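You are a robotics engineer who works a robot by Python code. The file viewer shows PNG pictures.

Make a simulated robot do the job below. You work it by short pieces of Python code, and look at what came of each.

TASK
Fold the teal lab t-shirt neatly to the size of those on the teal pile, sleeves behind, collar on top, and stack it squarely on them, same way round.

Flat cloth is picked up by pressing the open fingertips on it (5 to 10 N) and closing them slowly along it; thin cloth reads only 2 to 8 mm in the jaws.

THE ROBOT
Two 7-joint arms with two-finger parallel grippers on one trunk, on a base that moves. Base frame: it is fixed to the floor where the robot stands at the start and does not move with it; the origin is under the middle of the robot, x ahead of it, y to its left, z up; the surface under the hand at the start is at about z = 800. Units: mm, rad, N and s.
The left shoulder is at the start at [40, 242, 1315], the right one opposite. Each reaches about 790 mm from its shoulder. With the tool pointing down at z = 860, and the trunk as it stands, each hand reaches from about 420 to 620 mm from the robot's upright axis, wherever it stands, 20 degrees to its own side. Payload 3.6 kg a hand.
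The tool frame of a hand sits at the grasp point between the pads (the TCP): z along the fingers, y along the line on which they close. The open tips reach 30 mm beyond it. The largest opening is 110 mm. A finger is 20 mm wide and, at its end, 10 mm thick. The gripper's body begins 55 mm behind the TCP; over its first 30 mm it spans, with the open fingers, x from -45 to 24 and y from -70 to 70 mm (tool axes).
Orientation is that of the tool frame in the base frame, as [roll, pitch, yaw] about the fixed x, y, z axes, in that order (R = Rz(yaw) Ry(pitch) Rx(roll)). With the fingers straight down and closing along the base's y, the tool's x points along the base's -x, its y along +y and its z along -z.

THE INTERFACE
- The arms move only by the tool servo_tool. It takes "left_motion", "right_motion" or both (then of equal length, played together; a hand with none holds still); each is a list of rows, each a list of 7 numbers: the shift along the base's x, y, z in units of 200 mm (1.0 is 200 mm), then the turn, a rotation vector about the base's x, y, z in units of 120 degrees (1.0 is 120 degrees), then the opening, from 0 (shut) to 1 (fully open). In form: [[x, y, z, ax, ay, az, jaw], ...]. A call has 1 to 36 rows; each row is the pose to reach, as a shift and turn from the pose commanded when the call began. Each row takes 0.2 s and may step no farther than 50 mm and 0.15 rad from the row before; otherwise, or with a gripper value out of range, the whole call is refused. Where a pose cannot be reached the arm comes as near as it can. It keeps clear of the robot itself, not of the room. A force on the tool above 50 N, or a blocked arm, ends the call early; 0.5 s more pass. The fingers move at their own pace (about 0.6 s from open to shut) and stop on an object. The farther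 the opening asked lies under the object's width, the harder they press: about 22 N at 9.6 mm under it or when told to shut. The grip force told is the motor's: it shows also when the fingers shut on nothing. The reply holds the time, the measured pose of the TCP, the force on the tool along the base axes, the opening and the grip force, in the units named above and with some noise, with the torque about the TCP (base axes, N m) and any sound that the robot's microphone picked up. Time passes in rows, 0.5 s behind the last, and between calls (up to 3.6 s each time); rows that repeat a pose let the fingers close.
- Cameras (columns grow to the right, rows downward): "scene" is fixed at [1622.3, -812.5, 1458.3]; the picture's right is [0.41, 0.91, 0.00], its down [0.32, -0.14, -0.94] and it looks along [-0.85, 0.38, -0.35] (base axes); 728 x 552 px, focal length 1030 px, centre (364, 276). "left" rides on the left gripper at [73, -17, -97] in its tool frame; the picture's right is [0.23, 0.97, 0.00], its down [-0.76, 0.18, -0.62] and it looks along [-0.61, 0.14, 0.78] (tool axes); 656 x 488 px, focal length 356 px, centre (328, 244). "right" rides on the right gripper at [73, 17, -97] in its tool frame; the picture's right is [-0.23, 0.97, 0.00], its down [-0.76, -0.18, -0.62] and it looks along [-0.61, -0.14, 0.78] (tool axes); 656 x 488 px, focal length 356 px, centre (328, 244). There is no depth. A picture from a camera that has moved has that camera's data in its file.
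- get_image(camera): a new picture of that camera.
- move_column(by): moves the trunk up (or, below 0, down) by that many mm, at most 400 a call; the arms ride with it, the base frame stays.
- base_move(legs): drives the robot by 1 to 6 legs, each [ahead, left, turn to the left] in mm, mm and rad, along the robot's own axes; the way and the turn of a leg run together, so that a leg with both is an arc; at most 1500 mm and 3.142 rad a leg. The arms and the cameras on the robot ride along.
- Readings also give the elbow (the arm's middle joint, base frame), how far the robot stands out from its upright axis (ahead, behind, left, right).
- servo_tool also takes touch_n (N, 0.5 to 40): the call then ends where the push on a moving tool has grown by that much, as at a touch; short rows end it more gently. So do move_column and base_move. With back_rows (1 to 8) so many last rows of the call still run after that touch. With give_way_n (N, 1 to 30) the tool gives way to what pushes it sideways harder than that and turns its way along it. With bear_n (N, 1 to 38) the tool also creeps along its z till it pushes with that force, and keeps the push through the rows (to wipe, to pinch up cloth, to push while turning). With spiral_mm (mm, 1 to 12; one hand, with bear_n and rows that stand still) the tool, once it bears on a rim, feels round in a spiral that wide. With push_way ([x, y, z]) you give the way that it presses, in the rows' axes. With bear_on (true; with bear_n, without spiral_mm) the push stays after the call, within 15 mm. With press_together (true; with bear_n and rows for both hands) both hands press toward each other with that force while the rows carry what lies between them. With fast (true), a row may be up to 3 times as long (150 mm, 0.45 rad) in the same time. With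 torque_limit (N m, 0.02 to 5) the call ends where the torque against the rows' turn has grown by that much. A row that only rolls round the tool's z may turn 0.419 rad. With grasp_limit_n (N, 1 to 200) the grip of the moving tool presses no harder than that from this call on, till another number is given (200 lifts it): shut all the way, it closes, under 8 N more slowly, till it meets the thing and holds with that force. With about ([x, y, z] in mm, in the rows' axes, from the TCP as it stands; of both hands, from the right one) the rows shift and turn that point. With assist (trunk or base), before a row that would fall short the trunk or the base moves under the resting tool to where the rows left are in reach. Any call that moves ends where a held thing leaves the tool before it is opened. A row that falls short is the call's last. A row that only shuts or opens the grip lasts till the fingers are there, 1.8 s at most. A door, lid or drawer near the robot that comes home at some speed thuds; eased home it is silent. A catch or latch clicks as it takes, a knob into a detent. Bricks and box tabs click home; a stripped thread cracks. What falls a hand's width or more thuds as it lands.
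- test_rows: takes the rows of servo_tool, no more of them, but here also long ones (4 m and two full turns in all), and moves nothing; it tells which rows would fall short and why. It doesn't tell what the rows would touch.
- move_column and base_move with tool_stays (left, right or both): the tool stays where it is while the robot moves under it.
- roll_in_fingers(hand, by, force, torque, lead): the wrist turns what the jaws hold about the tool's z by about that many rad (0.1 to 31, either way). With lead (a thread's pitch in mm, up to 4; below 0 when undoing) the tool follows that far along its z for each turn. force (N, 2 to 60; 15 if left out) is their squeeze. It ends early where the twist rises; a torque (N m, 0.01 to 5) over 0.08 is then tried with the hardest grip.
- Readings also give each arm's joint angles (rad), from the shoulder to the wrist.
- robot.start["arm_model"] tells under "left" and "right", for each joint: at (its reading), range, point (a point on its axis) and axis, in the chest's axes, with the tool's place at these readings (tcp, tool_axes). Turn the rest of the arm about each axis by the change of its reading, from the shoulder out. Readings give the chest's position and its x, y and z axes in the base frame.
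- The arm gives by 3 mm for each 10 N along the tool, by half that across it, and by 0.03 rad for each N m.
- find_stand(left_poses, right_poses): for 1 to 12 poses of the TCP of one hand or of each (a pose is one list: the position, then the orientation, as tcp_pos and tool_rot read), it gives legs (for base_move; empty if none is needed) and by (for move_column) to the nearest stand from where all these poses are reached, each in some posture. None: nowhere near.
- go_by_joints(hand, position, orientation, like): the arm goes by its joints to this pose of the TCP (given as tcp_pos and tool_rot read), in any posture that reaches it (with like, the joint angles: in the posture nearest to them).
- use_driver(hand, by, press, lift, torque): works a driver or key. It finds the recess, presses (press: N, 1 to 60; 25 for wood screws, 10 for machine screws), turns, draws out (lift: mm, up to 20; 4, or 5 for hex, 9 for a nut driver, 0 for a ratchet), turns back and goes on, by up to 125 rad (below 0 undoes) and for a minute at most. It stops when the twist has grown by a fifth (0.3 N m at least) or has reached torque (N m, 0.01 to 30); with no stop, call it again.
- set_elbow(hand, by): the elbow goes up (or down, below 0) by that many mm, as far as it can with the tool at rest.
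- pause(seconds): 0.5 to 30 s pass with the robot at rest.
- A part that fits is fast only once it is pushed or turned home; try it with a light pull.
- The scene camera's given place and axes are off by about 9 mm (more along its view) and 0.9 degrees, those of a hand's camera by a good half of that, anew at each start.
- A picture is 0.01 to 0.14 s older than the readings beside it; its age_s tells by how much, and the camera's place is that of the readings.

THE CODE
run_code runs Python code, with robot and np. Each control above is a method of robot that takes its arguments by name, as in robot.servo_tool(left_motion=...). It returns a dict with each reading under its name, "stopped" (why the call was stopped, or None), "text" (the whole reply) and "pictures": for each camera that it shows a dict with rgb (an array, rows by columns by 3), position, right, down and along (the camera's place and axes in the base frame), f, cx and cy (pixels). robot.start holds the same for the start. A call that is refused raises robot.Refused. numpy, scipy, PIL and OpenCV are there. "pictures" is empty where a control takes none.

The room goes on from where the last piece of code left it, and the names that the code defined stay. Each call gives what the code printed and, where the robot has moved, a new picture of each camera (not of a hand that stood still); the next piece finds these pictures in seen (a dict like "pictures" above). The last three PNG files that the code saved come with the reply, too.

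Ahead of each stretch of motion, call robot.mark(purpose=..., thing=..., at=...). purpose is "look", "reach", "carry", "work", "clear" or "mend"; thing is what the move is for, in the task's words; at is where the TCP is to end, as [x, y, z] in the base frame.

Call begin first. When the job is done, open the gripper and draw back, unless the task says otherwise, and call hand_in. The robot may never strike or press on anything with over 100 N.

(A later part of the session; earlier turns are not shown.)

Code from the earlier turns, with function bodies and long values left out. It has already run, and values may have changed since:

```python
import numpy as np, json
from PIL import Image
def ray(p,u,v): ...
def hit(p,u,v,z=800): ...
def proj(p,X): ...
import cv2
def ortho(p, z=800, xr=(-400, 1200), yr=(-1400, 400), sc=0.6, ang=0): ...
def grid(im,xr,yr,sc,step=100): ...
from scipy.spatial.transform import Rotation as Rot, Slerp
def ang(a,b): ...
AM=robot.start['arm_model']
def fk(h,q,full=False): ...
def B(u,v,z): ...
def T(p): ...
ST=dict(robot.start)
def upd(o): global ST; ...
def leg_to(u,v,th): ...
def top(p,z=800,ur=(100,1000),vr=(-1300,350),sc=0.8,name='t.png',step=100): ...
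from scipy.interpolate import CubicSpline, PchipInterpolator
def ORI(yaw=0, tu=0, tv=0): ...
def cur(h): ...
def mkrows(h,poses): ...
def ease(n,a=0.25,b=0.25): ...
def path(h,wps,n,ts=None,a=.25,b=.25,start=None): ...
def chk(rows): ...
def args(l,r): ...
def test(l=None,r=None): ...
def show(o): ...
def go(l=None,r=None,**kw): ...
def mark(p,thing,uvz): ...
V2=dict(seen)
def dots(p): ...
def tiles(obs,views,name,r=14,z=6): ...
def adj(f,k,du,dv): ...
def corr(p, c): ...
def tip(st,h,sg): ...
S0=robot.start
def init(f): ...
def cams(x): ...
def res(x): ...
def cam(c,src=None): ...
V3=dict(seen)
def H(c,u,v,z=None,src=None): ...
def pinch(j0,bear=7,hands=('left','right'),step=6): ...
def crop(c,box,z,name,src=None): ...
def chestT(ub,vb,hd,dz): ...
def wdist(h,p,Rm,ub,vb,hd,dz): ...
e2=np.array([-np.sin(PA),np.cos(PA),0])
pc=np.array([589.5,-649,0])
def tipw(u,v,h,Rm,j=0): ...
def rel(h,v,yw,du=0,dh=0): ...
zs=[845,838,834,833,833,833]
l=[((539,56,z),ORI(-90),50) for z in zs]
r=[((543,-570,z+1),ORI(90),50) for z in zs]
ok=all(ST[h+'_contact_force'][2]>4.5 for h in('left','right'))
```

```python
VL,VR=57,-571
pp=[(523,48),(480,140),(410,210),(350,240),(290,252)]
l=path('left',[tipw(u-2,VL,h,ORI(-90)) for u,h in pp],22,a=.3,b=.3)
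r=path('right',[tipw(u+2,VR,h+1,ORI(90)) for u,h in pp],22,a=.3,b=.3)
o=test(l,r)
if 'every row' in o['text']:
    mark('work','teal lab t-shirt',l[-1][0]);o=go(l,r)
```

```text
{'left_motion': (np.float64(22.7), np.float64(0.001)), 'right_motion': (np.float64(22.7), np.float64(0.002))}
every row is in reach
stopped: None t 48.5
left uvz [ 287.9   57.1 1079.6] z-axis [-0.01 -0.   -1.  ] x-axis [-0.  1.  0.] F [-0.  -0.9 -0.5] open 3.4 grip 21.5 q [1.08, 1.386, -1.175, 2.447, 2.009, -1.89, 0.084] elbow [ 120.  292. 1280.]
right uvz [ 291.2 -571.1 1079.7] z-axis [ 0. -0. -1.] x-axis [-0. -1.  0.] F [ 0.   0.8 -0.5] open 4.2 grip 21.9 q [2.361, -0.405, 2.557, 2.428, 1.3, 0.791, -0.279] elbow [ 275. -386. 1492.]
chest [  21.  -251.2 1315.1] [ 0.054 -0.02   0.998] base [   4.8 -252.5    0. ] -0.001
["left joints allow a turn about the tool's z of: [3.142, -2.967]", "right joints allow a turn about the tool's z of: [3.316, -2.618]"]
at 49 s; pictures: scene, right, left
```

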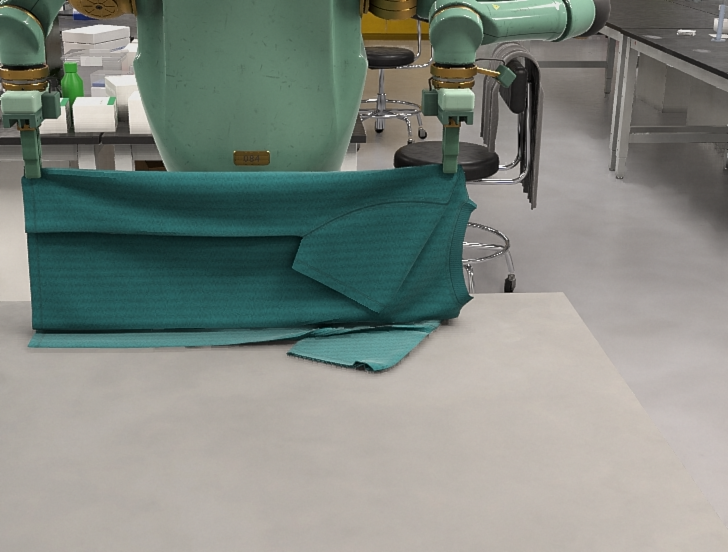

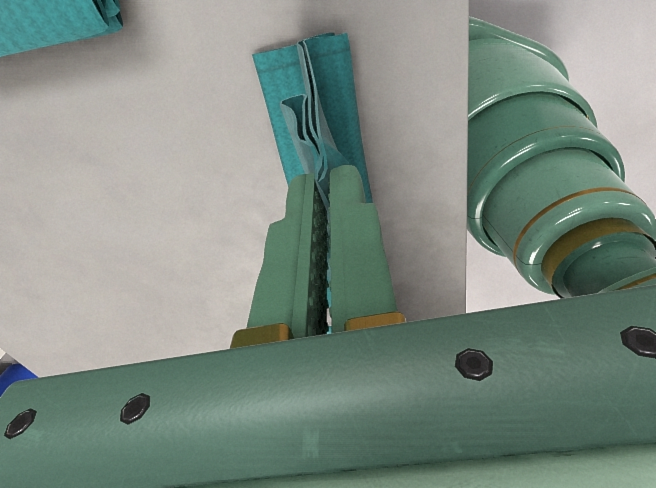

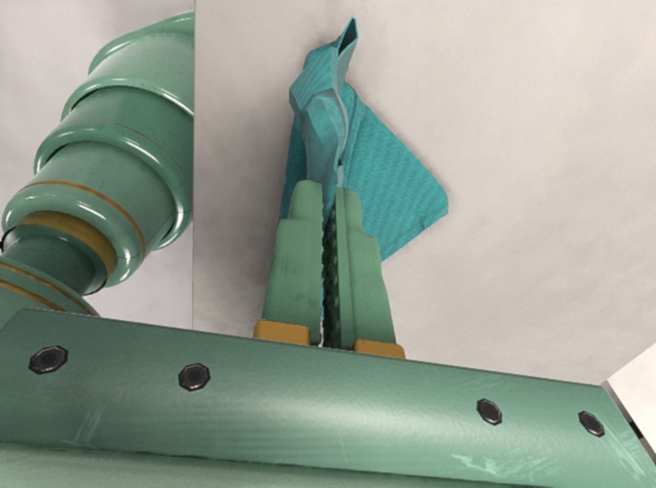

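```python
V5=dict(seen)
crop('scene',(0,140,520,400),3,'b.png');crop('right',(220,10,400,210),5,'a.png')
im=top(cam('scene'),803,(150,650),(-700,200),1.4,'c.png',50)
print('flap1 edge',H('right',252,55),'crease1',H('right',347,33,808),H('right',370,200,808),'sleeve1',H('left',448,205),H('left',385,260),H('left',290,130,808))
def onplane(c,px,py,u,src=None):
    o_,d=ray(cam(c,src),px,py);o_=T(o_);d=T(d);return (o_+d*(u-o_[0])/d[0]).round(1)
print('sleeve2 tip',onplane('scene',380,313,300),'flap2 edge',onplane('scene',160,235,305),onplane('scene',30,233,305),'top',onplane('scene',230,172,290))
```

```text
flap1 edge [ 361.1 -587.8  802.6] crease1 [ 271.  -585.7  808. ] [ 278.6 -409.6  808. ] sleeve1 [469.9 -59.3 802.6] [ 424.1 -162.2  802.6] [265.2 -10.1 808. ]
sleeve2 tip [300.  -45.9 821.2] flap2 edge [ 305.  -385.1  958.7] [ 305.  -578.1  964.4] top [ 290.  -276.8 1052.5]
at 49 s; pictures: b.png, a.png, c.png
```

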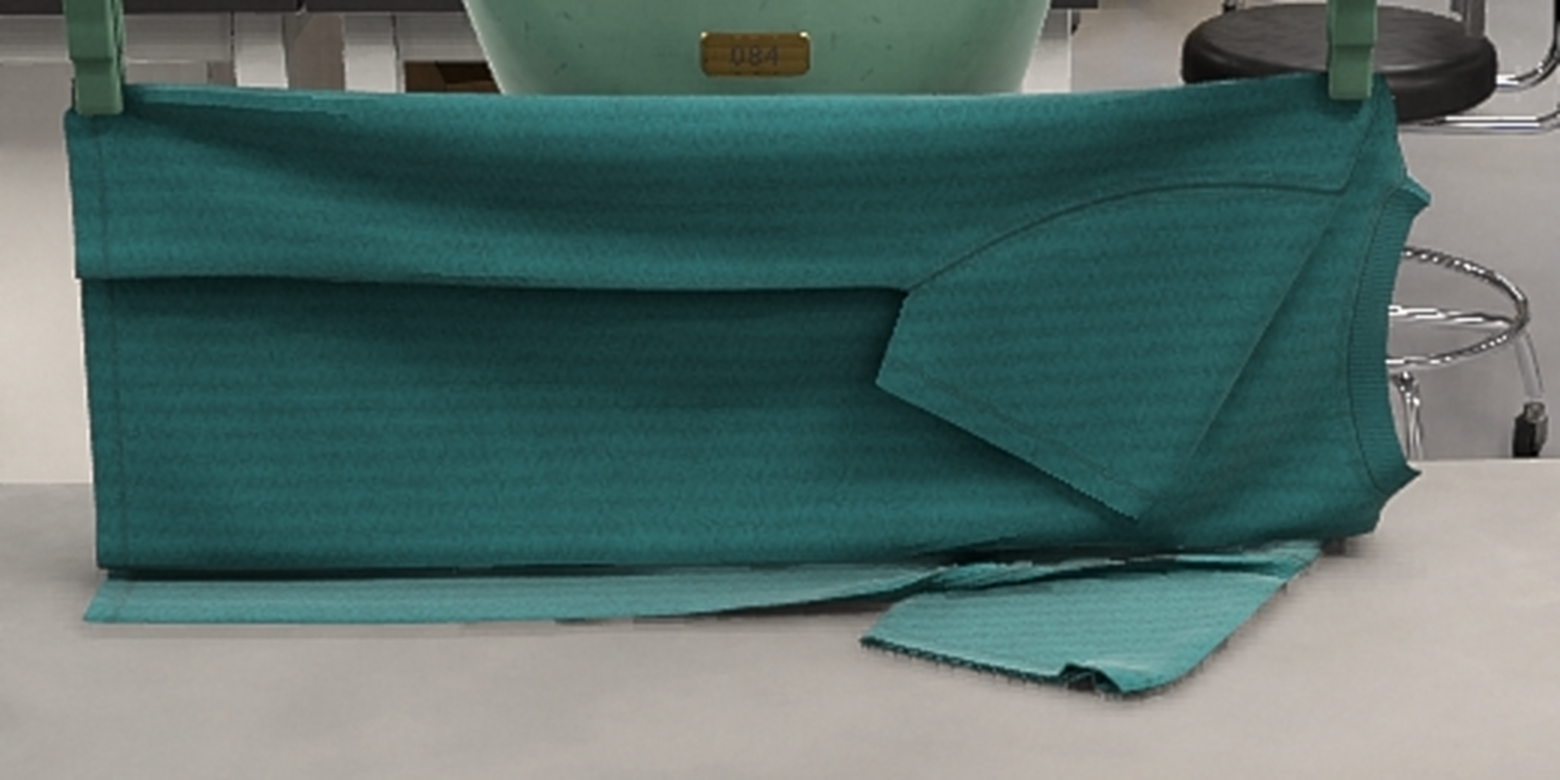

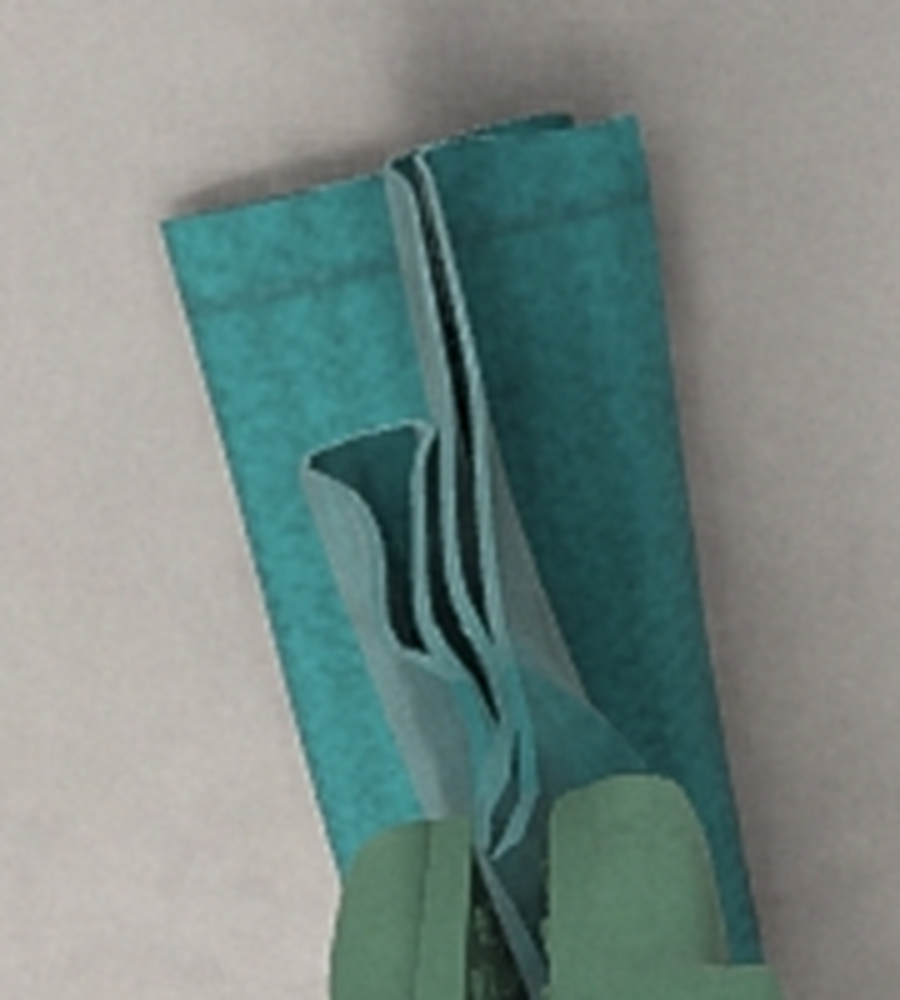

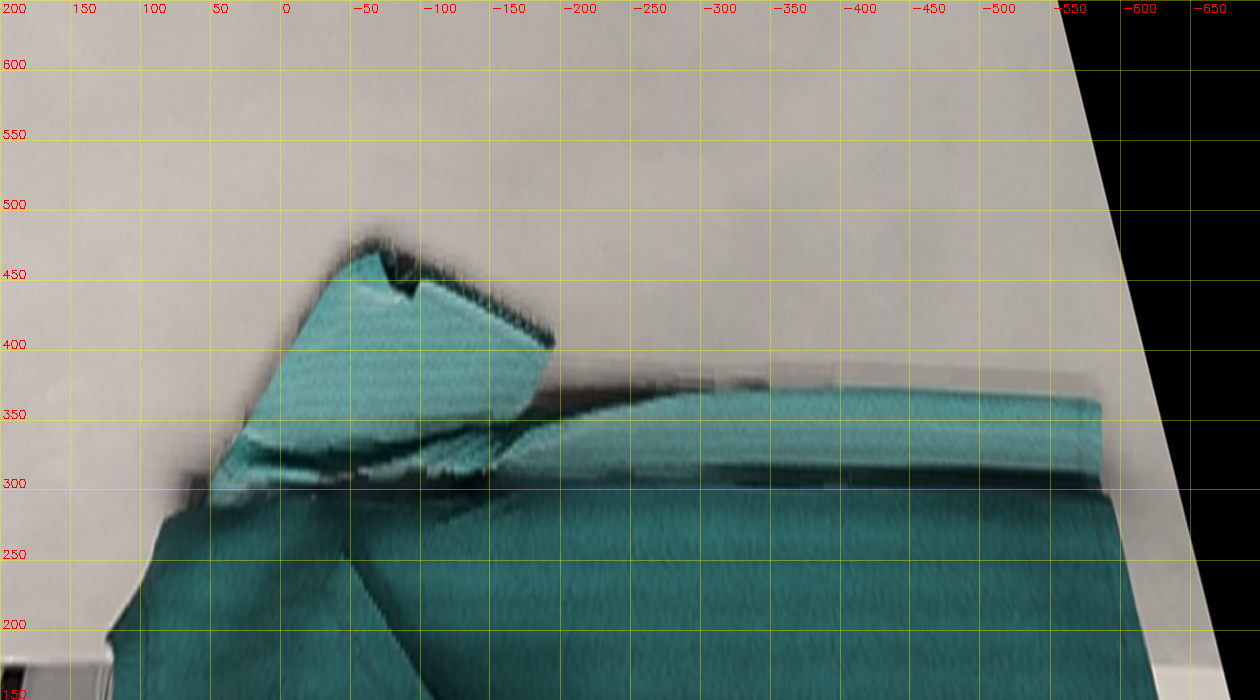

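```python
pp=[(297,230,0),(350,172,0),(428,92,-2),(485,38,-4),(520,13,-5)]
l=path('left',[tipw(u-2,VL,h,ORI(-90,t)) for u,h,t in pp],26,a=.25,b=.25)
r=path('right',[tipw(u+1,VR,h+1,ORI(90,t)) for u,h,t in pp],26,a=.25,b=.25)
o=test(l,r)
if 'every row' in o['text']:
    mark('work','teal lab t-shirt',l[-1][0]);o=go(l,r)
```

```text
{'left_motion': (np.float64(16.2), np.float64(0.007)), 'right_motion': (np.float64(16.1), np.float64(0.007))}
every row is in reach
stopped: None t 55.0
left uvz [520.6  57.2 842.9] z-axis [-0.08  0.   -1.  ] x-axis [0. 1. 0.] F [-0.1 -0.3  0. ] open 3.4 grip 22.3 q [0.965, 0.485, -1.192, 0.817, 1.585, -1.534, -0.822] elbow [ 276.  111. 1147.]
right uvz [ 523.9 -571.6  844.1] z-axis [-0.09  0.   -1.  ] x-axis [ 0. -1. -0.] F [-0.3  0.5  0.2] open 4.2 grip 21.7 q [1.337, -0.155, 2.229, 0.759, 0.876, 1.122, 0.71] elbow [ 333. -468. 1209.]
chest [  21.3 -251.5 1316.4] [ 0.053 -0.02   0.998] base [   4.8 -252.5    0. ] -0.001
["left joints allow a turn about the tool's z of: [2.094, -3.84]", "right joints allow a turn about the tool's z of: [2.269, -3.84]"]
at 55 s; pictures: scene, right, left
```

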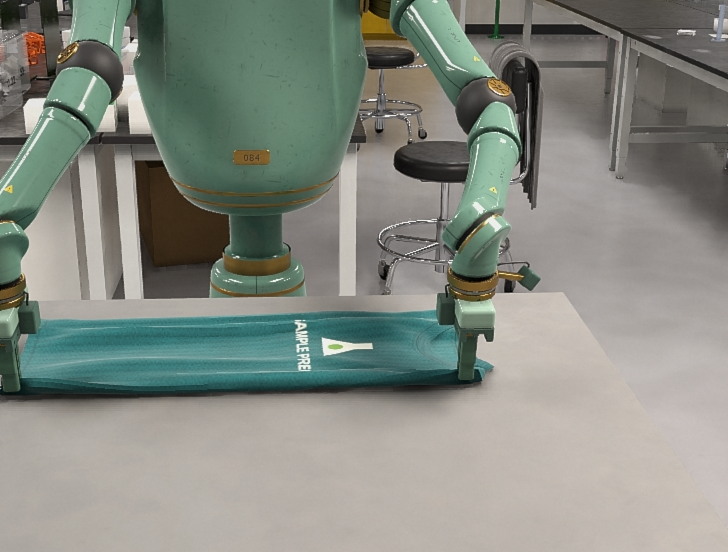

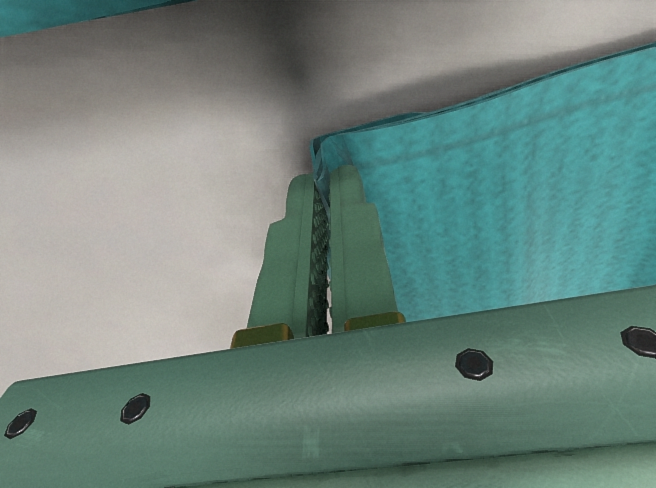

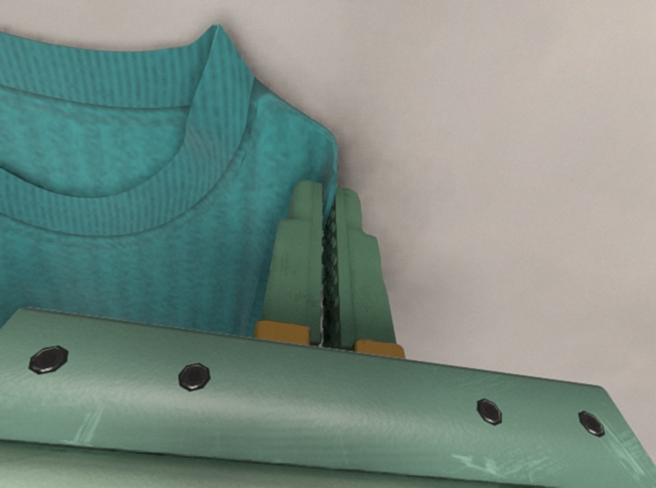

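```python
crop('scene',(0,280,520,420),3,'b.png')
im=top(cam('scene'),814,(150,650),(-700,200),1.4,'c.png',50)
```

```text
at 55 s; pictures: b.png, c.png
```

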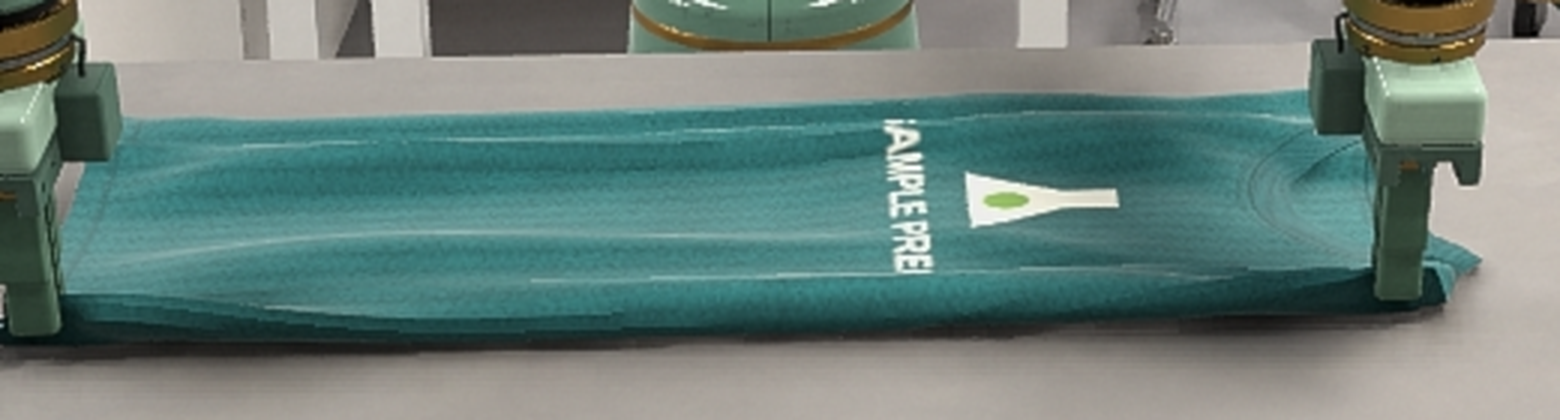

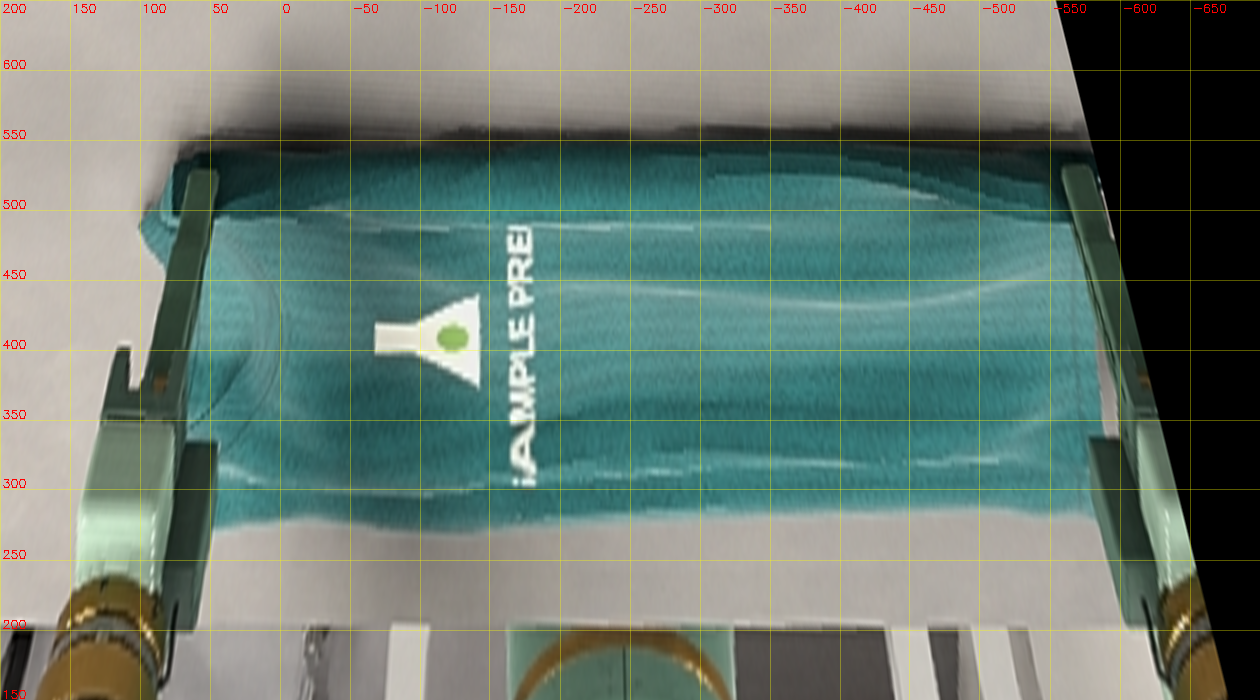

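```python
l=path('left',[tipw(532,VL,12,ORI(-90,-4))],4)
r=path('right',[tipw(538,VR,12,ORI(90,-4))],4)
o=test(l,r)
if 'every row' in o['text']:
    mark('work','teal lab t-shirt',l[-1][0]);o=go(l,r)
    sc_=robot.get_image(camera='scene')['pictures']
    crop('scene',(0,280,520,420),3,'b.png',sc_);im=top(cam('scene',sc_),814,(150,650),(-700,200),1.4,'c.png',50)
```

```text
{'left_motion': (np.float64(4.0), np.float64(0.004)), 'right_motion': (np.float64(4.8), np.float64(0.005))}
every row is in reach
stopped: None t 56.8
left uvz [534.3  56.6 842.2] z-axis [-0.07  0.   -1.  ] x-axis [0. 1. 0.] F [-0.4 -0.   0.1] open 3.4 grip 22.6 q [0.993, 0.422, -1.18, 0.686, 1.574, -1.51, -0.899] elbow [ 286.   92. 1149.]
right uvz [ 540.1 -571.   842. ] z-axis [-0.07  0.   -1.  ] x-axis [ 0. -1. -0.] F [-0.5  0.7  0.3] open 4.2 grip 22.0 q [1.285, -0.098, 2.185, 0.581, 0.841, 1.173, 0.796] elbow [ 328. -487. 1194.]
chest [  21.1 -251.4 1316.4] [ 0.053 -0.02   0.998] base [   4.8 -252.5    0. ] -0.001
["left joints allow a turn about the tool's z of: [2.094, -3.84]", "right joints allow a turn about the tool's z of: [2.269, -3.84]"]
at 57 s; pictures: scene, right, left, b.png, c.png
```

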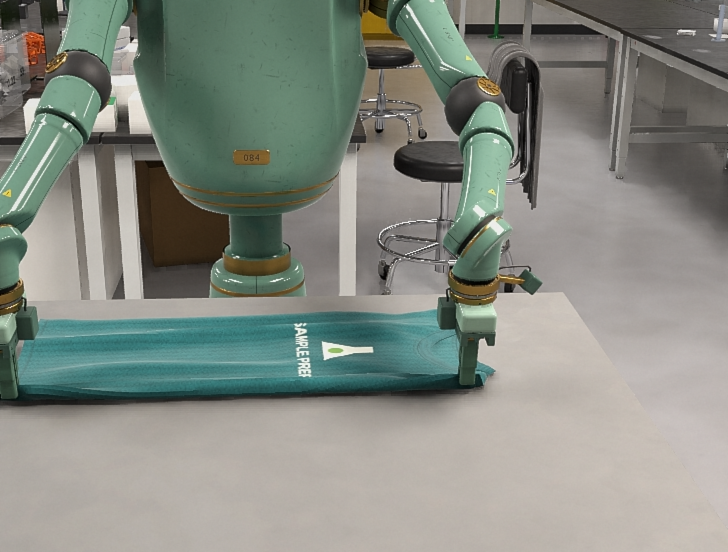

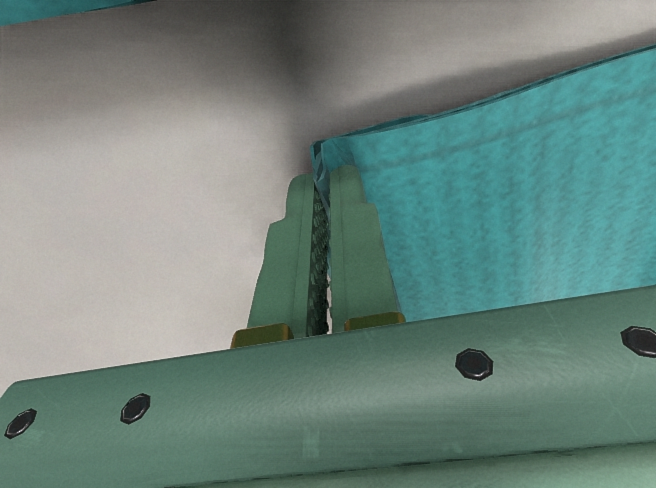

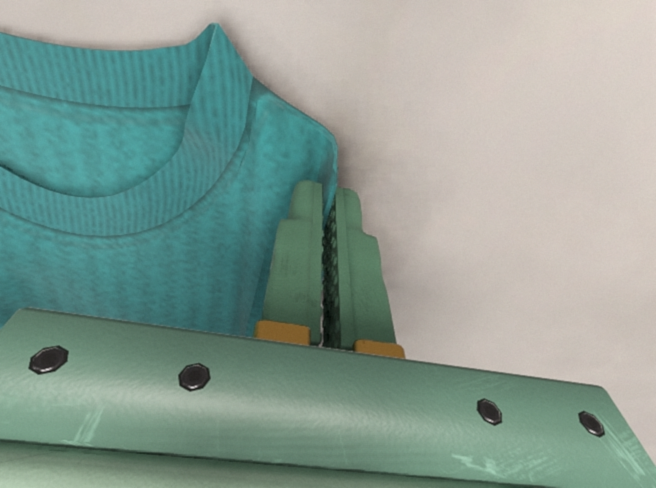

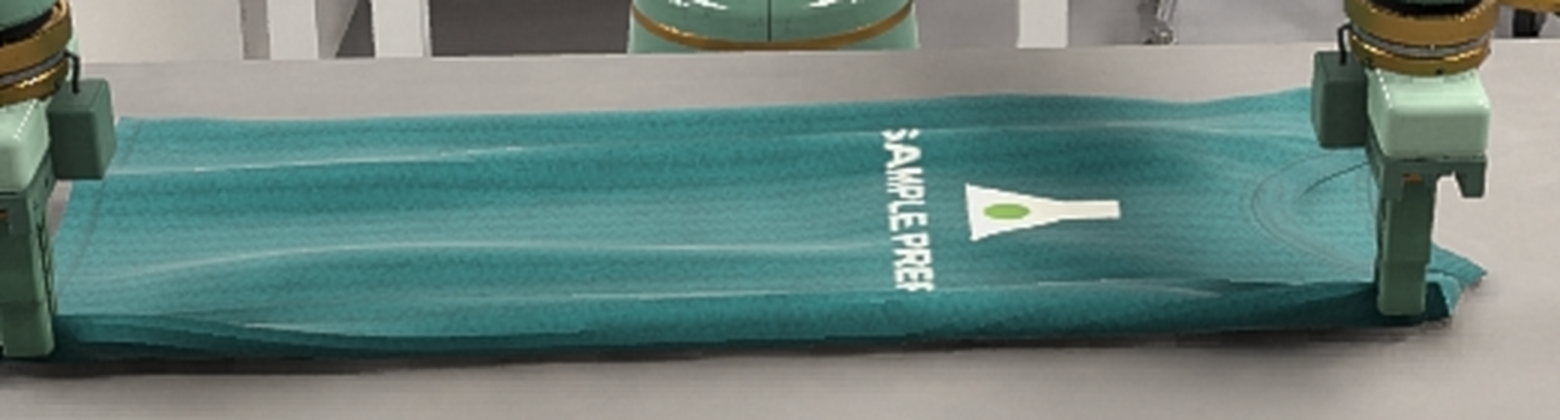

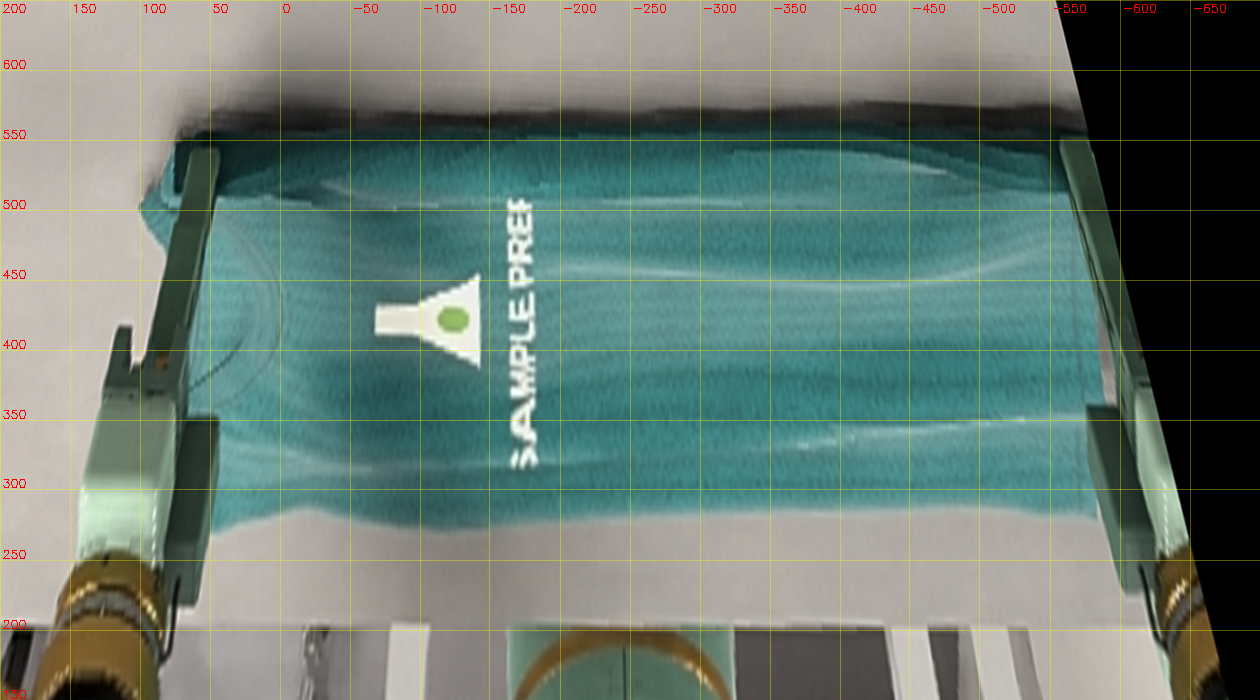

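```python
print(H('right',0,340,800,V2),H('right',44,366,800,V2),H('right',0,385,800,V2), H('right',0,194,800,None))
crop('right',(0,280,160,420),6,'a.png',V2)
def RZ(d): return Rot.from_euler('z',d,degrees=True).as_matrix()
def pair(mid,phi,tilt,half=100,j=0,lean=0):
    # mid: fingertip midpoint; phi: turn of the shirt from the pick (deg); tilt: tips lean to the collar side
    Q=RZ(phi);out={}
    for h,sg,yw in(('left',-1,0),('right',1,180)):
        Rm=Q@ORI(yw,0,tilt)
        if lean: Rm=Rot.from_rotvec(-np.radians(lean)*e2).as_matrix()@Rm
        out[h]=(np.array(mid,float)+Q@np.array([sg*half,0,0])-30*Rm[:,2],Rm,j)
    return out
def virt(w,st):
    c,Rc=chestT(*st);c0,R0=chestT(4.8,-252.5,0,0);M=R0@Rc.T
    return (c0+M@(w[0]-c),M@w[1],w[2])
PHI=-184.3
def lay(s_,h): return pc-e2*s_+np.array([0,0,850+h])
def laywps(t0,t1):
    S=[(395,355),(345,322),(290,272),(200,186),(120,110),(60,53),(18,17)]
    return [pair(lay(a,b),PHI,t1+(t0-t1)*(b-17)/338) for a,b in S]
for ub,dz in((55,0),(55,-70),(70,0),(70,-70),(70,-40)):
  for t0,t1 in((70,0),(80,0),(80,15),(80,30)):
    W=laywps(t0,t1);best=[]
    for hd in range(-50,1,5):
      for vb in range(-900,-400,20):
        best.append((round(max(wdist(h,w[h][0],w[h][1],ub,vb,np.radians(hd),dz) for w in (W[0],W[3],W[-1]) for h in w)),hd,vb))
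    best.sort();print(ub,dz,t0,t1,best[:3])
```

```text
[  779.8 -1267.5   800. ] [  886.6 -1275.6   800. ] [  935.6 -1430.4   800. ] [ 669.1 -595.5  800. ]
55 0 70 0 [(611, -25, -680), (611, -20, -720), (614, -30, -660)]
55 0 80 0 [(609, -25, -680), (611, -20, -720), (612, -30, -640)]
55 0 80 15 [(627, -30, -620), (630, -35, -580), (630, -25, -660)]
55 0 80 30 [(648, -25, -620), (649, -35, -560), (652, -40, -520)]
55 -70 70 0 [(599, -35, -640), (599, -30, -680), (599, -25, -700)]
55 -70 80 0 [(594, -25, -700), (595, -30, -660), (599, -35, -640)]
55 -70 80 15 [(612, -30, -640), (613, -35, -600), (614, -20, -700)]
55 -70 80 30 [(632, -35, -580), (633, -40, -540), (633, -25, -640)]
70 0 70 0 [(599, -25, -680), (600, -20, -720), (601, -35, -620)]
70 0 80 0 [(597, -25, -680), (600, -30, -640), (600, -20, -720)]
70 0 80 15 [(614, -30, -620), (618, -25, -660), (618, -20, -680)]
70 0 80 30 [(636, -35, -560), (636, -25, -620), (640, -30, -600)]
70 -70 70 0 [(585, -35, -640), (586, -30, -680), (587, -25, -700)]
70 -70 80 0 [(581, -25, -700), (584, -30, -660), (585, -35, -640)]
70 -70 80 15 [(599, -30, -640), (602, -35, -600), (602, -20, -700)]
70 -70 80 30 [(619, -35, -580), (621, -25, -640), (623, -40, -540)]
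70 -40 70 0 [(589, -30, -660), (590, -25, -700), (594, -35, -640)]
70 -40 80 0 [(587, -30, -660), (589, -35, -620), (590, -25, -700)]
70 -40 80 15 [(606, -35, -600), (606, -25, -660), (608, -30, -640)]
70 -40 80 30 [(625, -30, -600), (627, -40, -540), (628, -20, -660)]
at 57 s; pictures: a.png
```

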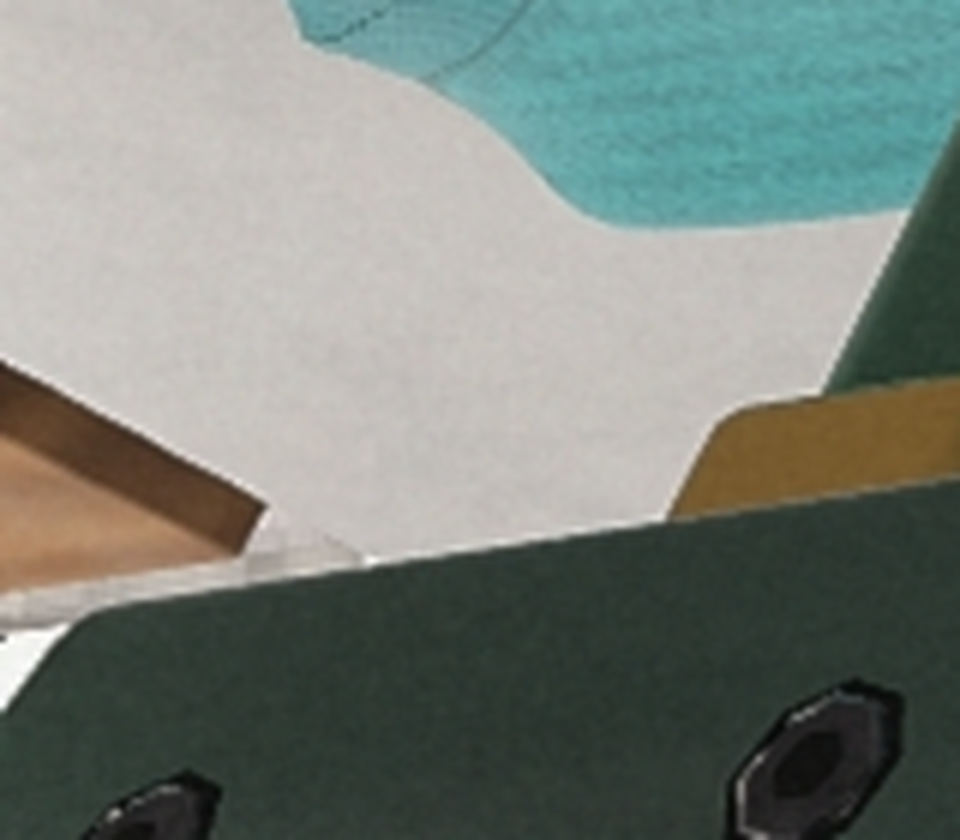

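```python
HALF=92
def lw(s_,h,t): return pair(lay(s_,h),PHI,t,HALF)
def search(W,ub,dz,hds=range(-50,1,5),vbs=range(-1000,-300,20)):
    best=[(round(max(wdist(h,w[h][0],w[h][1],ub,vb,np.radians(hd),dz) for w in W for h in w)),hd,vb) for hd in hds for vb in vbs]
    best.sort();return best[:3]
for ub,dz in((55,0),(65,0),(55,-60),(65,-60)):
    print(ub,dz,'A',search([lw(395,355,60),lw(200,186,45)],ub,dz),'B',search([lw(200,186,45),lw(18,17,30)],ub,dz))
PK=np.array([417,-262,810.])
for ub,dz in((5,0),(30,0),(5,-60),(30,-60)):
    print('pick',ub,dz,search([pair(PK,0,0,HALF)],ub,dz,range(0,41,10),range(-500,-200,25)))
def chain(stP,stA,stB,tl=20,tA=60,mid=(440,1215),verbose=True):
    seq=[]
    # hover and pick
    def add(w,st): seq.append({h:virt(w[h],st) for h in w})
    s0=(4.8,-252.5,0,0)
    seq.append({'left':tipw(540,57,70,ORI(-90)),'right':tipw(540,-571,70,ORI(90))})
    a=pair(PK+[0,0,70],0,0,HALF)
    va={h:virt(a[h],stP) for h in a}
    for f in(.35,.7):
        seq.append({h:(seq[0][h][0]*(1-f)+va[h][0]*f,Slerp([0,1],Rot.from_matrix([seq[0][h][1],va[h][1]]))(f).as_matrix(),0) for h in a})
    add(a,stP);add(pair(PK,0,0,HALF),stP)
    for z in(900,1000,1100,1170): add(pair([417,-262,z],0,tl*(z-810)/360,HALF),stP)
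    # relative turn
    hP=np.degrees(stP[2]);hA=np.degrees(stA[2])
    m0=RZ(-hP)@(np.array([417,-262,1170])-[stP[0],stP[1],stP[3]]);m2=RZ(-hA)@(lay(395,355)-[stA[0],stA[1],stA[3]])
    m1=np.array([mid[0],(m0[1]+m2[1])/2,mid[1]-stA[3]])
    f_=PchipInterpolator([0,.4,1],[m0,m1,m2])
    for f in np.arange(1,9)/8:
        add(pair(f_(f),-hP+(PHI-hA+hP)*f,tl+(tA-tl)*min(1,f*2),HALF),(0,0,0,0))
    add(lw(290,272,(tA+45)/2),stA);add(lw(200,186,45),stA)
    add(lw(200,186,45),tuple((np.array(stA)+stB)/2));add(lw(200,186,45),stB);add(lw(110,100,38),stB);add(lw(18,17,30),stB)
    l=[q['left'] for q in seq];r=[q['right'] for q in seq]
    try:o=robot.test_rows(**args(l,r));print(len(l),o['text'][:1500])
    except robot.Refused as e:print('refused',e)
    return m0,m2
d=np.radians
print(chain((20,-350,d(30),-60),(65,-800,d(-25),-60),(65,-600,d(-25),-60)))
```

```text
55 0 A [(588, -25, -720), (591, -30, -680), (593, -20, -760)] B [(622, -25, -540), (622, -20, -580), (625, -30, -500)]
65 0 A [(580, -25, -720), (583, -30, -680), (584, -20, -760)] B [(614, -25, -540), (614, -20, -580), (618, -30, -500)]
55 -60 A [(584, -30, -700), (585, -35, -660), (588, -25, -740)] B [(606, -25, -560), (607, -30, -520), (609, -20, -600)]
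65 -60 A [(575, -30, -700), (578, -35, -660), (579, -25, -740)] B [(598, -30, -520), (598, -25, -560), (600, -20, -600)]
pick 5 0 [(526, 30, -325), (530, 20, -250), (532, 20, -275)]
pick 30 0 [(507, 30, -325), (513, 20, -250), (514, 20, -275)]
pick 5 -60 [(496, 30, -325), (501, 20, -250), (502, 30, -350)]
pick 30 -60 [(476, 30, -325), (482, 20, -250), (483, 20, -275)]
23 right hand would fall short: row 8, 9, 10, 11, 13, 15, 16, 17, 18, 19, 20, 21, 22, 23 (row 8: joint 5, 6 at its end (1 is at the shoulder); short by 54.0 mm and 0.052 rad; no clear posture reaches the last pose from here; it does with the base 71.0 mm ahead and 71.0 to the left; it does with the tool turned by [0.367, -0.314, 0.192] rad about the base axes; with assist the robot looks for a place from which the rows are in reach)
(array([ 387.8120853 , -122.28976447, 1230.        ]), array([ 551.16564007,  -10.98463805, 1265.        ]))
at 61 s; pictures: scene
```

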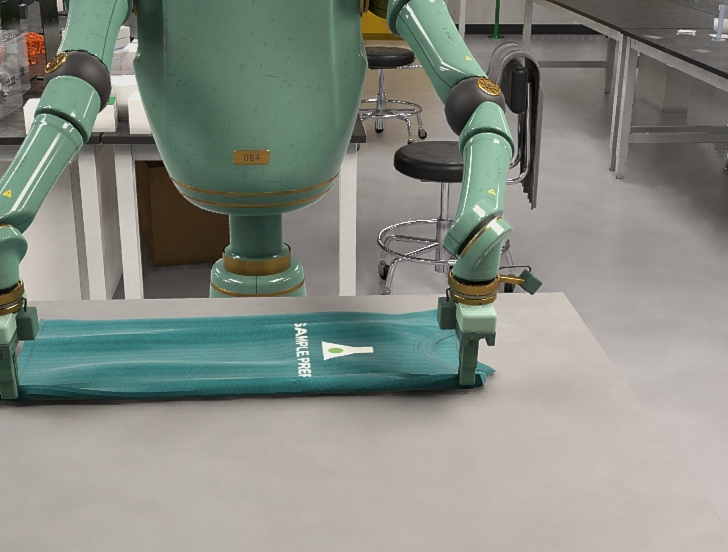

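```python
def prep(h):
    m=AM[h];return np.array(m['axis'])/np.linalg.norm(m['axis'],axis=1)[:,None],np.array(m['point']),np.array(m['at']),np.array(m['tcp']),np.array(m['tool_axes']).T,np.array(m['range'])
MM={h:prep(h) for h in('left','right')}
def rod(a,t):
    K=np.array([[0,-a[2],a[1]],[a[2],0,-a[0]],[-a[1],a[0],0]]);return np.eye(3)+np.sin(t)*K+(1-np.cos(t))*K@K
def fkj(h,q):
    ax,pt,at,tcp,ta,rg=MM[h];Rm=np.eye(3);t=np.zeros(3);A=[];Pn=[]
    for i in range(7):
        A.append(Rm@ax[i]);Pn.append(Rm@pt[i]+t)
        Ri=rod(ax[i],q[i]-at[i]);t=t+Rm@(pt[i]-Ri@pt[i]);Rm=Rm@Ri
    p=Rm@tcp+t;A=np.array(A);Pn=np.array(Pn)
    J=np.vstack([np.cross(A,p-Pn).T/300,A.T])
    return p,Rm@ta,J,Pn
def swivel(h,Pn):
    S,E,W=Pn[1],Pn[3],Pn[5];n=(W-S)/np.linalg.norm(W-S)
    dn=np.array([0,0,-1.]);dn=dn-n*(dn@n);dn/=np.linalg.norm(dn)
    out=np.cross(n,dn)*(1 if h=='left' else -1)
    e=E-S;return np.degrees(np.arctan2(e@out,e@dn))
def ik(h,w,st,q0,sw=None,it=60):
    c,Rc=chestT(*st);p=Rc.T@(w[0]-c);Rm=Rc.T@w[1];q=np.array(q0,float);rg=MM[h][5]
    for k in range(it):
        pp,RR,J,Pn=fkj(h,q);e=np.r_[(p-pp)/300,Rot.from_matrix(Rm@RR.T).as_rotvec()]
        if sw is not None:
            s0=swivel(h,Pn);g=np.zeros(7)
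            for i in range(4):
                q2=q.copy();q2[i]+=1e-4;g[i]=np.radians(swivel(h,fkj(h,q2)[3])-s0)/1e-4
            J=np.vstack([J,.3*g]);e=np.r_[e,.3*np.radians((sw-s0+180)%360-180)]
        if np.linalg.norm(e)<2e-4:break
        dq=J.T@np.linalg.solve(J@J.T+1e-3*np.eye(len(e)),e);dq*=min(1,.3/np.abs(dq).max());q+=dq
        q[3]=max(q[3],.2)
    mg=np.minimum(q-rg[:,0],rg[:,1]-q)
    return q,np.linalg.norm(e[:6]),mg,[c+Rc@x for x in Pn]
for h in('left','right'):
    q=ST[h+'_joint angles'];print(h,swivel(h,fkj(h,q)[3]), swivel(h,fkj(h,S0[h+'_joint angles'])[3]))
for t in (0,15,30):
  for ub,dz in((65,0),(65,-60)):
    print(t,ub,dz,search([lw(18,17,t)],ub,dz),search([lw(18,17,t),lw(130,118,t+25)],ub,dz))
```

```text
left 72.69785582312852 86.59068044885025
right -121.8525680355373 47.47277304090237
0 65 0 [(590, -30, -580), (590, -25, -640), (591, -25, -620)] [(590, -30, -580), (590, -25, -640), (591, -25, -620)]
0 65 -60 [(569, -30, -580), (570, -25, -640), (570, -25, -620)] [(569, -30, -580), (570, -25, -640), (570, -25, -620)]
15 65 0 [(595, -25, -580), (596, -20, -620), (597, -30, -520)] [(595, -25, -580), (596, -20, -620), (597, -30, -520)]
15 65 -60 [(574, -25, -580), (575, -20, -620), (577, -30, -540)] [(574, -25, -580), (575, -20, -620), (577, -30, -540)]
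30 65 0 [(605, -25, -520), (609, -30, -480), (609, -20, -560)] [(607, -25, -520), (609, -30, -480), (609, -20, -560)]
30 65 -60 [(582, -25, -520), (586, -30, -480), (586, -20, -560)] [(588, -30, -480), (588, -25, -520), (590, -25, -540)]
at 61 s; pictures: none, as the robot has not moved
```

```python
def pair(mid,phi,tilt,half=92,j=0,lean=0):
    Q=RZ(phi);out={}
    for h,sg,yw in(('left',-1,0),('right',1,180)):
        Rm=Q@Rot.from_euler('x',tilt,degrees=True).as_matrix()@ORI(yw,-lean,0)
        out[h]=(np.array(mid,float)+Q@np.array([sg*half,0,0])-30*Rm[:,2],Rm,j)
    return out
def lw(s_,h,t,lean=0): return pair(lay(s_,h),PHI,t,HALF,0,lean)
print(lw(18,17,20,10)['left'][1][:,2])
for ub,dz in((60,0),(60,-60)):
  for t0,t1,ln in((75,10,10),(75,20,10),(75,25,15),(85,25,12),(60,20,12),(75,20,15)):
    print(ub,dz,t0,t1,ln,search([lw(390,355,t0,ln),lw(200,186,(t0+t1)/2,ln),lw(18,17,t1,ln)],ub,dz))
# column size from the two hand pictures
im=V5['right']['rgb'].copy();c_=cam('right',V5)
for z,rad in((790,79),(650,90),(500,100)):
    pts=np.array([proj(c_,B(4.8+rad*np.cos(a),-252.5+rad*np.sin(a),z)) for a in np.linspace(0,2*np.pi,60)])
    cv2.polylines(im,[pts.astype('i4')],True,(255,0,0),1)
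Image.fromarray(im[0:330,420:656]).resize((708,990),Image.LANCZOS).save('a.png')
```

```text
[ 0.14790474 -0.34889589 -0.92541658]
60 0 75 10 10 [(589, -30, -620), (589, -20, -680), (592, -35, -580)]
60 0 75 20 10 [(602, -30, -600), (603, -20, -660), (606, -25, -640)]
60 0 75 25 15 [(596, -35, -560), (596, -25, -620), (599, -30, -600)]
60 0 85 25 12 [(604, -35, -560), (604, -25, -620), (607, -30, -600)]
60 0 60 20 12 [(601, -35, -580), (601, -25, -640), (605, -30, -620)]
60 0 75 20 15 [(588, -30, -600), (591, -20, -660), (592, -40, -540)]
60 -60 75 10 10 [(575, -35, -600), (576, -30, -640), (576, -25, -660)]
60 -60 75 20 10 [(589, -30, -620), (590, -35, -580), (590, -25, -640)]
60 -60 75 25 15 [(580, -35, -580), (583, -25, -640), (585, -45, -520)]
60 -60 85 25 12 [(588, -30, -600), (589, -35, -580), (589, -20, -660)]
60 -60 60 20 12 [(588, -35, -600), (589, -25, -660), (592, -45, -540)]
60 -60 75 20 15 [(574, -30, -620), (576, -40, -560), (578, -35, -600)]
at 61 s; pictures: a.png
```

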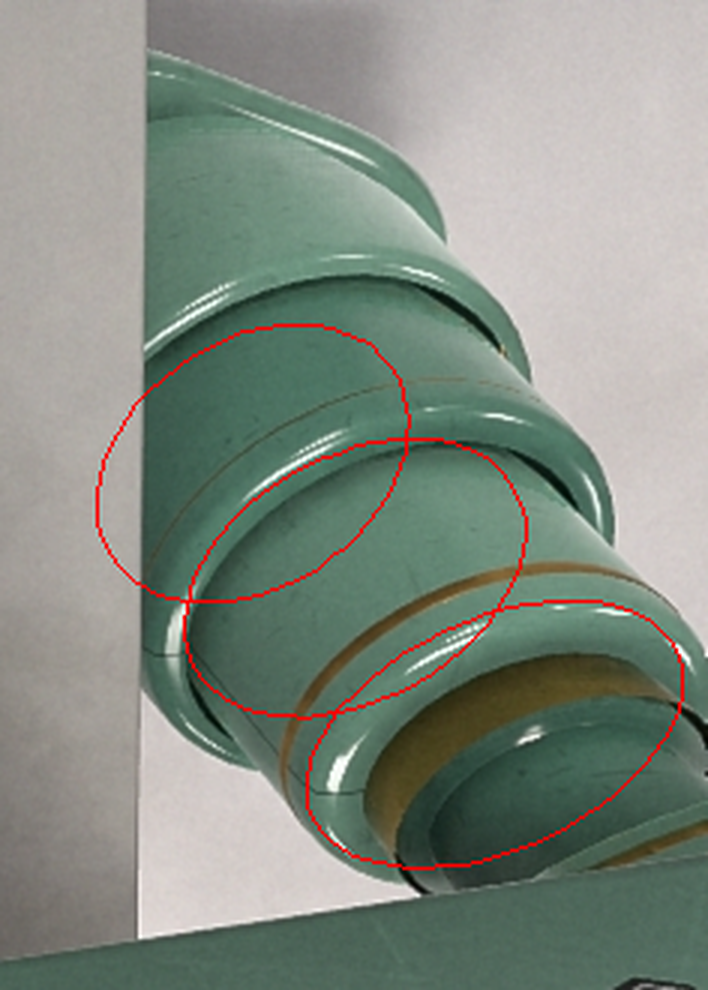

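```python
def keyposes(stP,stA,tl=10,t0=72,t1=20,ln=14,mid=(450,1205),PK=np.array([417,-262,810.]),nturn=8,zl=1170):
    K=[]
    K.append(('hover',pair(PK+[0,0,50],0,0,HALF),stP));K.append(('pick',pair(PK,0,0,HALF),stP))
    for z in np.linspace(900,zl,4):K.append((f'lift{z:.0f}',pair([PK[0],PK[1],z],0,tl*(z-810)/(zl-810),HALF),stP))
    hP=np.degrees(stP[2]);hA=np.degrees(stA[2])
    m0=RZ(-hP)@(np.array([PK[0],PK[1],zl])-[stP[0],stP[1],stP[3]]);m2=RZ(-hA)@(lay(390,355)-[stA[0],stA[1],stA[3]])
    m1=np.array([mid[0],(m0[1]+m2[1])/2,mid[1]-stA[3]])
    f_=PchipInterpolator([0,.4,1],[m0,m1,m2])
    for f in np.arange(1,nturn+1)/nturn:
        K.append((f'turn{f:.2f}',pair(f_(f),-hP+(PHI-hA+hP)*f,tl+(t0-tl)*min(1,f*1.6),HALF,0,ln*max(0,f*2-1)),(0,0,0,0)))
    for a,b in((290,272),(200,186),(110,100),(18,17)):K.append((f'lay{a}',lw(a,b,t1+(t0-t1)*(b-17)/338,ln),stA))
    return K
def seg(p1,q1,p2,q2):
    t=np.linspace(0,1,12);A=p1+t[:,None]*(q1-p1);Bq=p2+t[:,None]*(q2-p2);return np.linalg.norm(A[:,None]-Bq[None],axis=2).min()
def survey(K,sws=(30,50,70,90,110,130,150)):
    res_={}
    for h,q0 in(('left',[1.2,.4,-1.3,1.4,1.6,-1.5,1.0]),('right',[1.2,.3,1.3,1.2,1.6,1.5,-.5])):
        tab=[]
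        for sw in sws:
            q=q0;col=[]
            for n,w,st in K:
                q,e,mg,Pn=ik(h,w[h],st,q,sw);col.append((q.copy(),e,mg,Pn))
            tab.append(col)
        res_[h]=tab
    for i,(n,w,st) in enumerate(K):
        line=f'{n:9s}'
        for h in res_:
            line+=' |'
            for col in res_[h]:
                q,e,mg,Pn=col[i];line+=f' {mg.min():5.2f}j{mg.argmin()+1}' if e<2e-3 else '    --  '
        a=res_['left'][3][i][3];b=res_['right'][3][i][3]
        line+=f' fore {seg(a[3],a[5],b[3],b[5]):.0f}'
        print(line)
    return res_
stP=(20,-330,d(30),-60);stA=(60,-620,d(-30),-60)
K=keyposes(stP,stA);RS=survey(K)
for h in RS:
    for i in(0,5,9,13,17):print(h,K[i][0],RS[h][3][i][0].round(2))
```

```text
hover     |  0.25j2  0.32j2  0.34j2  0.31j2  0.22j2  0.08j2 -0.09j2 |  0.19j5 -0.30j5 -0.72j5 -1.09j5 -1.42j5 -1.32j3 -1.02j3 fore 182
pick      |  0.27j2  0.33j2  0.33j2  0.28j2  0.18j2  0.04j2 -0.14j2 |  0.05j5 -0.35j5 -0.73j5 -1.07j5 -1.39j5 -1.32j3 -1.02j3 fore 181
lift900   | -0.04j6  0.28j2  0.32j2  0.29j2  0.21j2  0.09j2 -0.07j2 |  0.20j6 -0.31j5 -0.76j5 -1.13j5 -1.46j5 -1.31j3 -1.01j3 fore 183
lift990   |    --      --    0.26j2  0.27j2  0.23j2  0.15j2  0.02j2 |    --   -0.28j5 -0.83j5 -1.24j5 -1.58j5 -1.30j3 -1.00j3 fore 183
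lift1080  |    --      --   -0.03j6  0.24j2  0.24j2  0.19j2  0.10j2 |    --   -0.18j5 -0.93j5 -1.37j5 -1.73j5 -1.29j3 -1.00j3 fore 183
lift1170  |    --      --      --    0.09j5  0.20j5  0.14j5 -0.02j5 |    --      --   -1.02j5 -1.49j5 -1.87j5 -1.30j3 -1.00j3 fore 182
turn0.12  |    --      --      --      --    0.17j5  0.21j5  0.12j5 |    --   -0.86j6 -1.20j5 -1.58j5 -1.93j5 -1.14j3 -0.86j3 fore 184
turn0.25  |    --      --      --      --    0.27j2  0.26j2  0.20j2 |    --   -1.11j6 -1.14j5 -1.46j5 -1.76j5 -1.02j3 -0.77j3 fore 184
turn0.38  |    --      --      --      --    0.39j2  0.36j2  0.28j2 | -0.08j6 -1.13j6 -0.80j5 -1.06j5 -1.25j5 -1.02j3 -0.78j3 fore 184
turn0.50  |  0.09j6 -0.48j6 -0.72j6 -1.05j6  0.51j4  0.49j2  0.37j2 | -0.07j6 -0.87j6 -0.16j5 -0.45j5 -0.65j5 -1.21j3 -0.96j3 fore 184
turn0.62  |  0.33j2 -1.48j6 -1.53j6 -1.64j6  0.52j4  0.50j3  0.27j3 |  0.06j4 -0.76j6  0.06j4  0.06j4 -0.08j5 -1.39j3 -1.14j3 fore 184
turn0.75  |  0.41j2 -1.99j6 -2.10j6 -2.24j6  0.71j3  0.41j3  0.15j3 |  0.20j6    --      --      --    0.08j5 -1.52j3 -1.28j3 fore 185
turn0.88  |  0.42j2 -2.42j6 -2.60j6 -2.78j6  0.68j3  0.36j3  0.07j3 |  0.12j6    --      --      --   -0.03j6 -1.59j3 -1.34j3 fore 184
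turn1.00  |  0.32j2 -2.66j6 -2.82j6 -2.98j6  0.14j5  0.35j3 -0.04j7 |  0.08j6    --      --      --      --   -1.62j3 -1.36j3 fore 158
lay290    |  0.54j2 -2.38j6 -2.61j6 -2.85j6  0.62j3  0.27j3 -0.05j3 |    --      --      --      --   -0.58j6 -1.64j3 -1.42j3 fore 166
lay200    |  0.67j2 -2.15j6 -2.41j6 -2.68j6  0.57j3  0.20j3 -0.12j3 |    --      --      --   -0.56j6 -1.04j6 -1.61j3 -1.40j3 fore 167
lay110    |  0.75j2 -1.99j6 -2.25j6 -2.53j6  0.55j3  0.15j3 -0.44j7 | -0.72j6 -0.74j6 -0.92j6 -1.17j6 -1.44j6 -1.53j3 -1.32j3 fore 164
lay18     |  0.80j2 -1.91j6 -2.15j6 -2.41j6  0.57j3  0.14j3 -1.21j7 | -1.38j6 -1.42j6 -1.52j6 -1.66j6 -1.83j6 -1.36j3 -1.11j3 fore 158
left hover [ 1.32 -0.1  -1.84  1.6   1.73 -1.61  1.73]
left lift1170 [ 1.81 -0.21 -1.29  1.59  2.77 -2.59  2.37]
left turn0.50 [ 1.69  0.14 -1.42  2.    2.9  -3.91  2.28]
left turn1.00 [ 1.65  0.11 -1.55  0.8   5.06 -5.84  0.89]
left lay18 [ 1.19  0.82 -1.51  1.44  4.09 -5.27  0.92]
right hover [ 1.27  0.64 -1.62  1.6   3.95  1.57  1.06]
right lift1170 [ 1.92  0.79 -1.54  1.77  4.35  1.93  0.91]
right turn0.50 [ 1.81  1.01 -1.5   2.46  3.32  1.87  2.45]
right turn1.00 [ 1.7   0.19 -1.61  1.58  2.27  2.93  2.14]
right lay18 [ 1.23 -0.59 -1.88  0.79  1.54  4.52  1.58]
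at 61 s; pictures: none, as the robot has not moved
```

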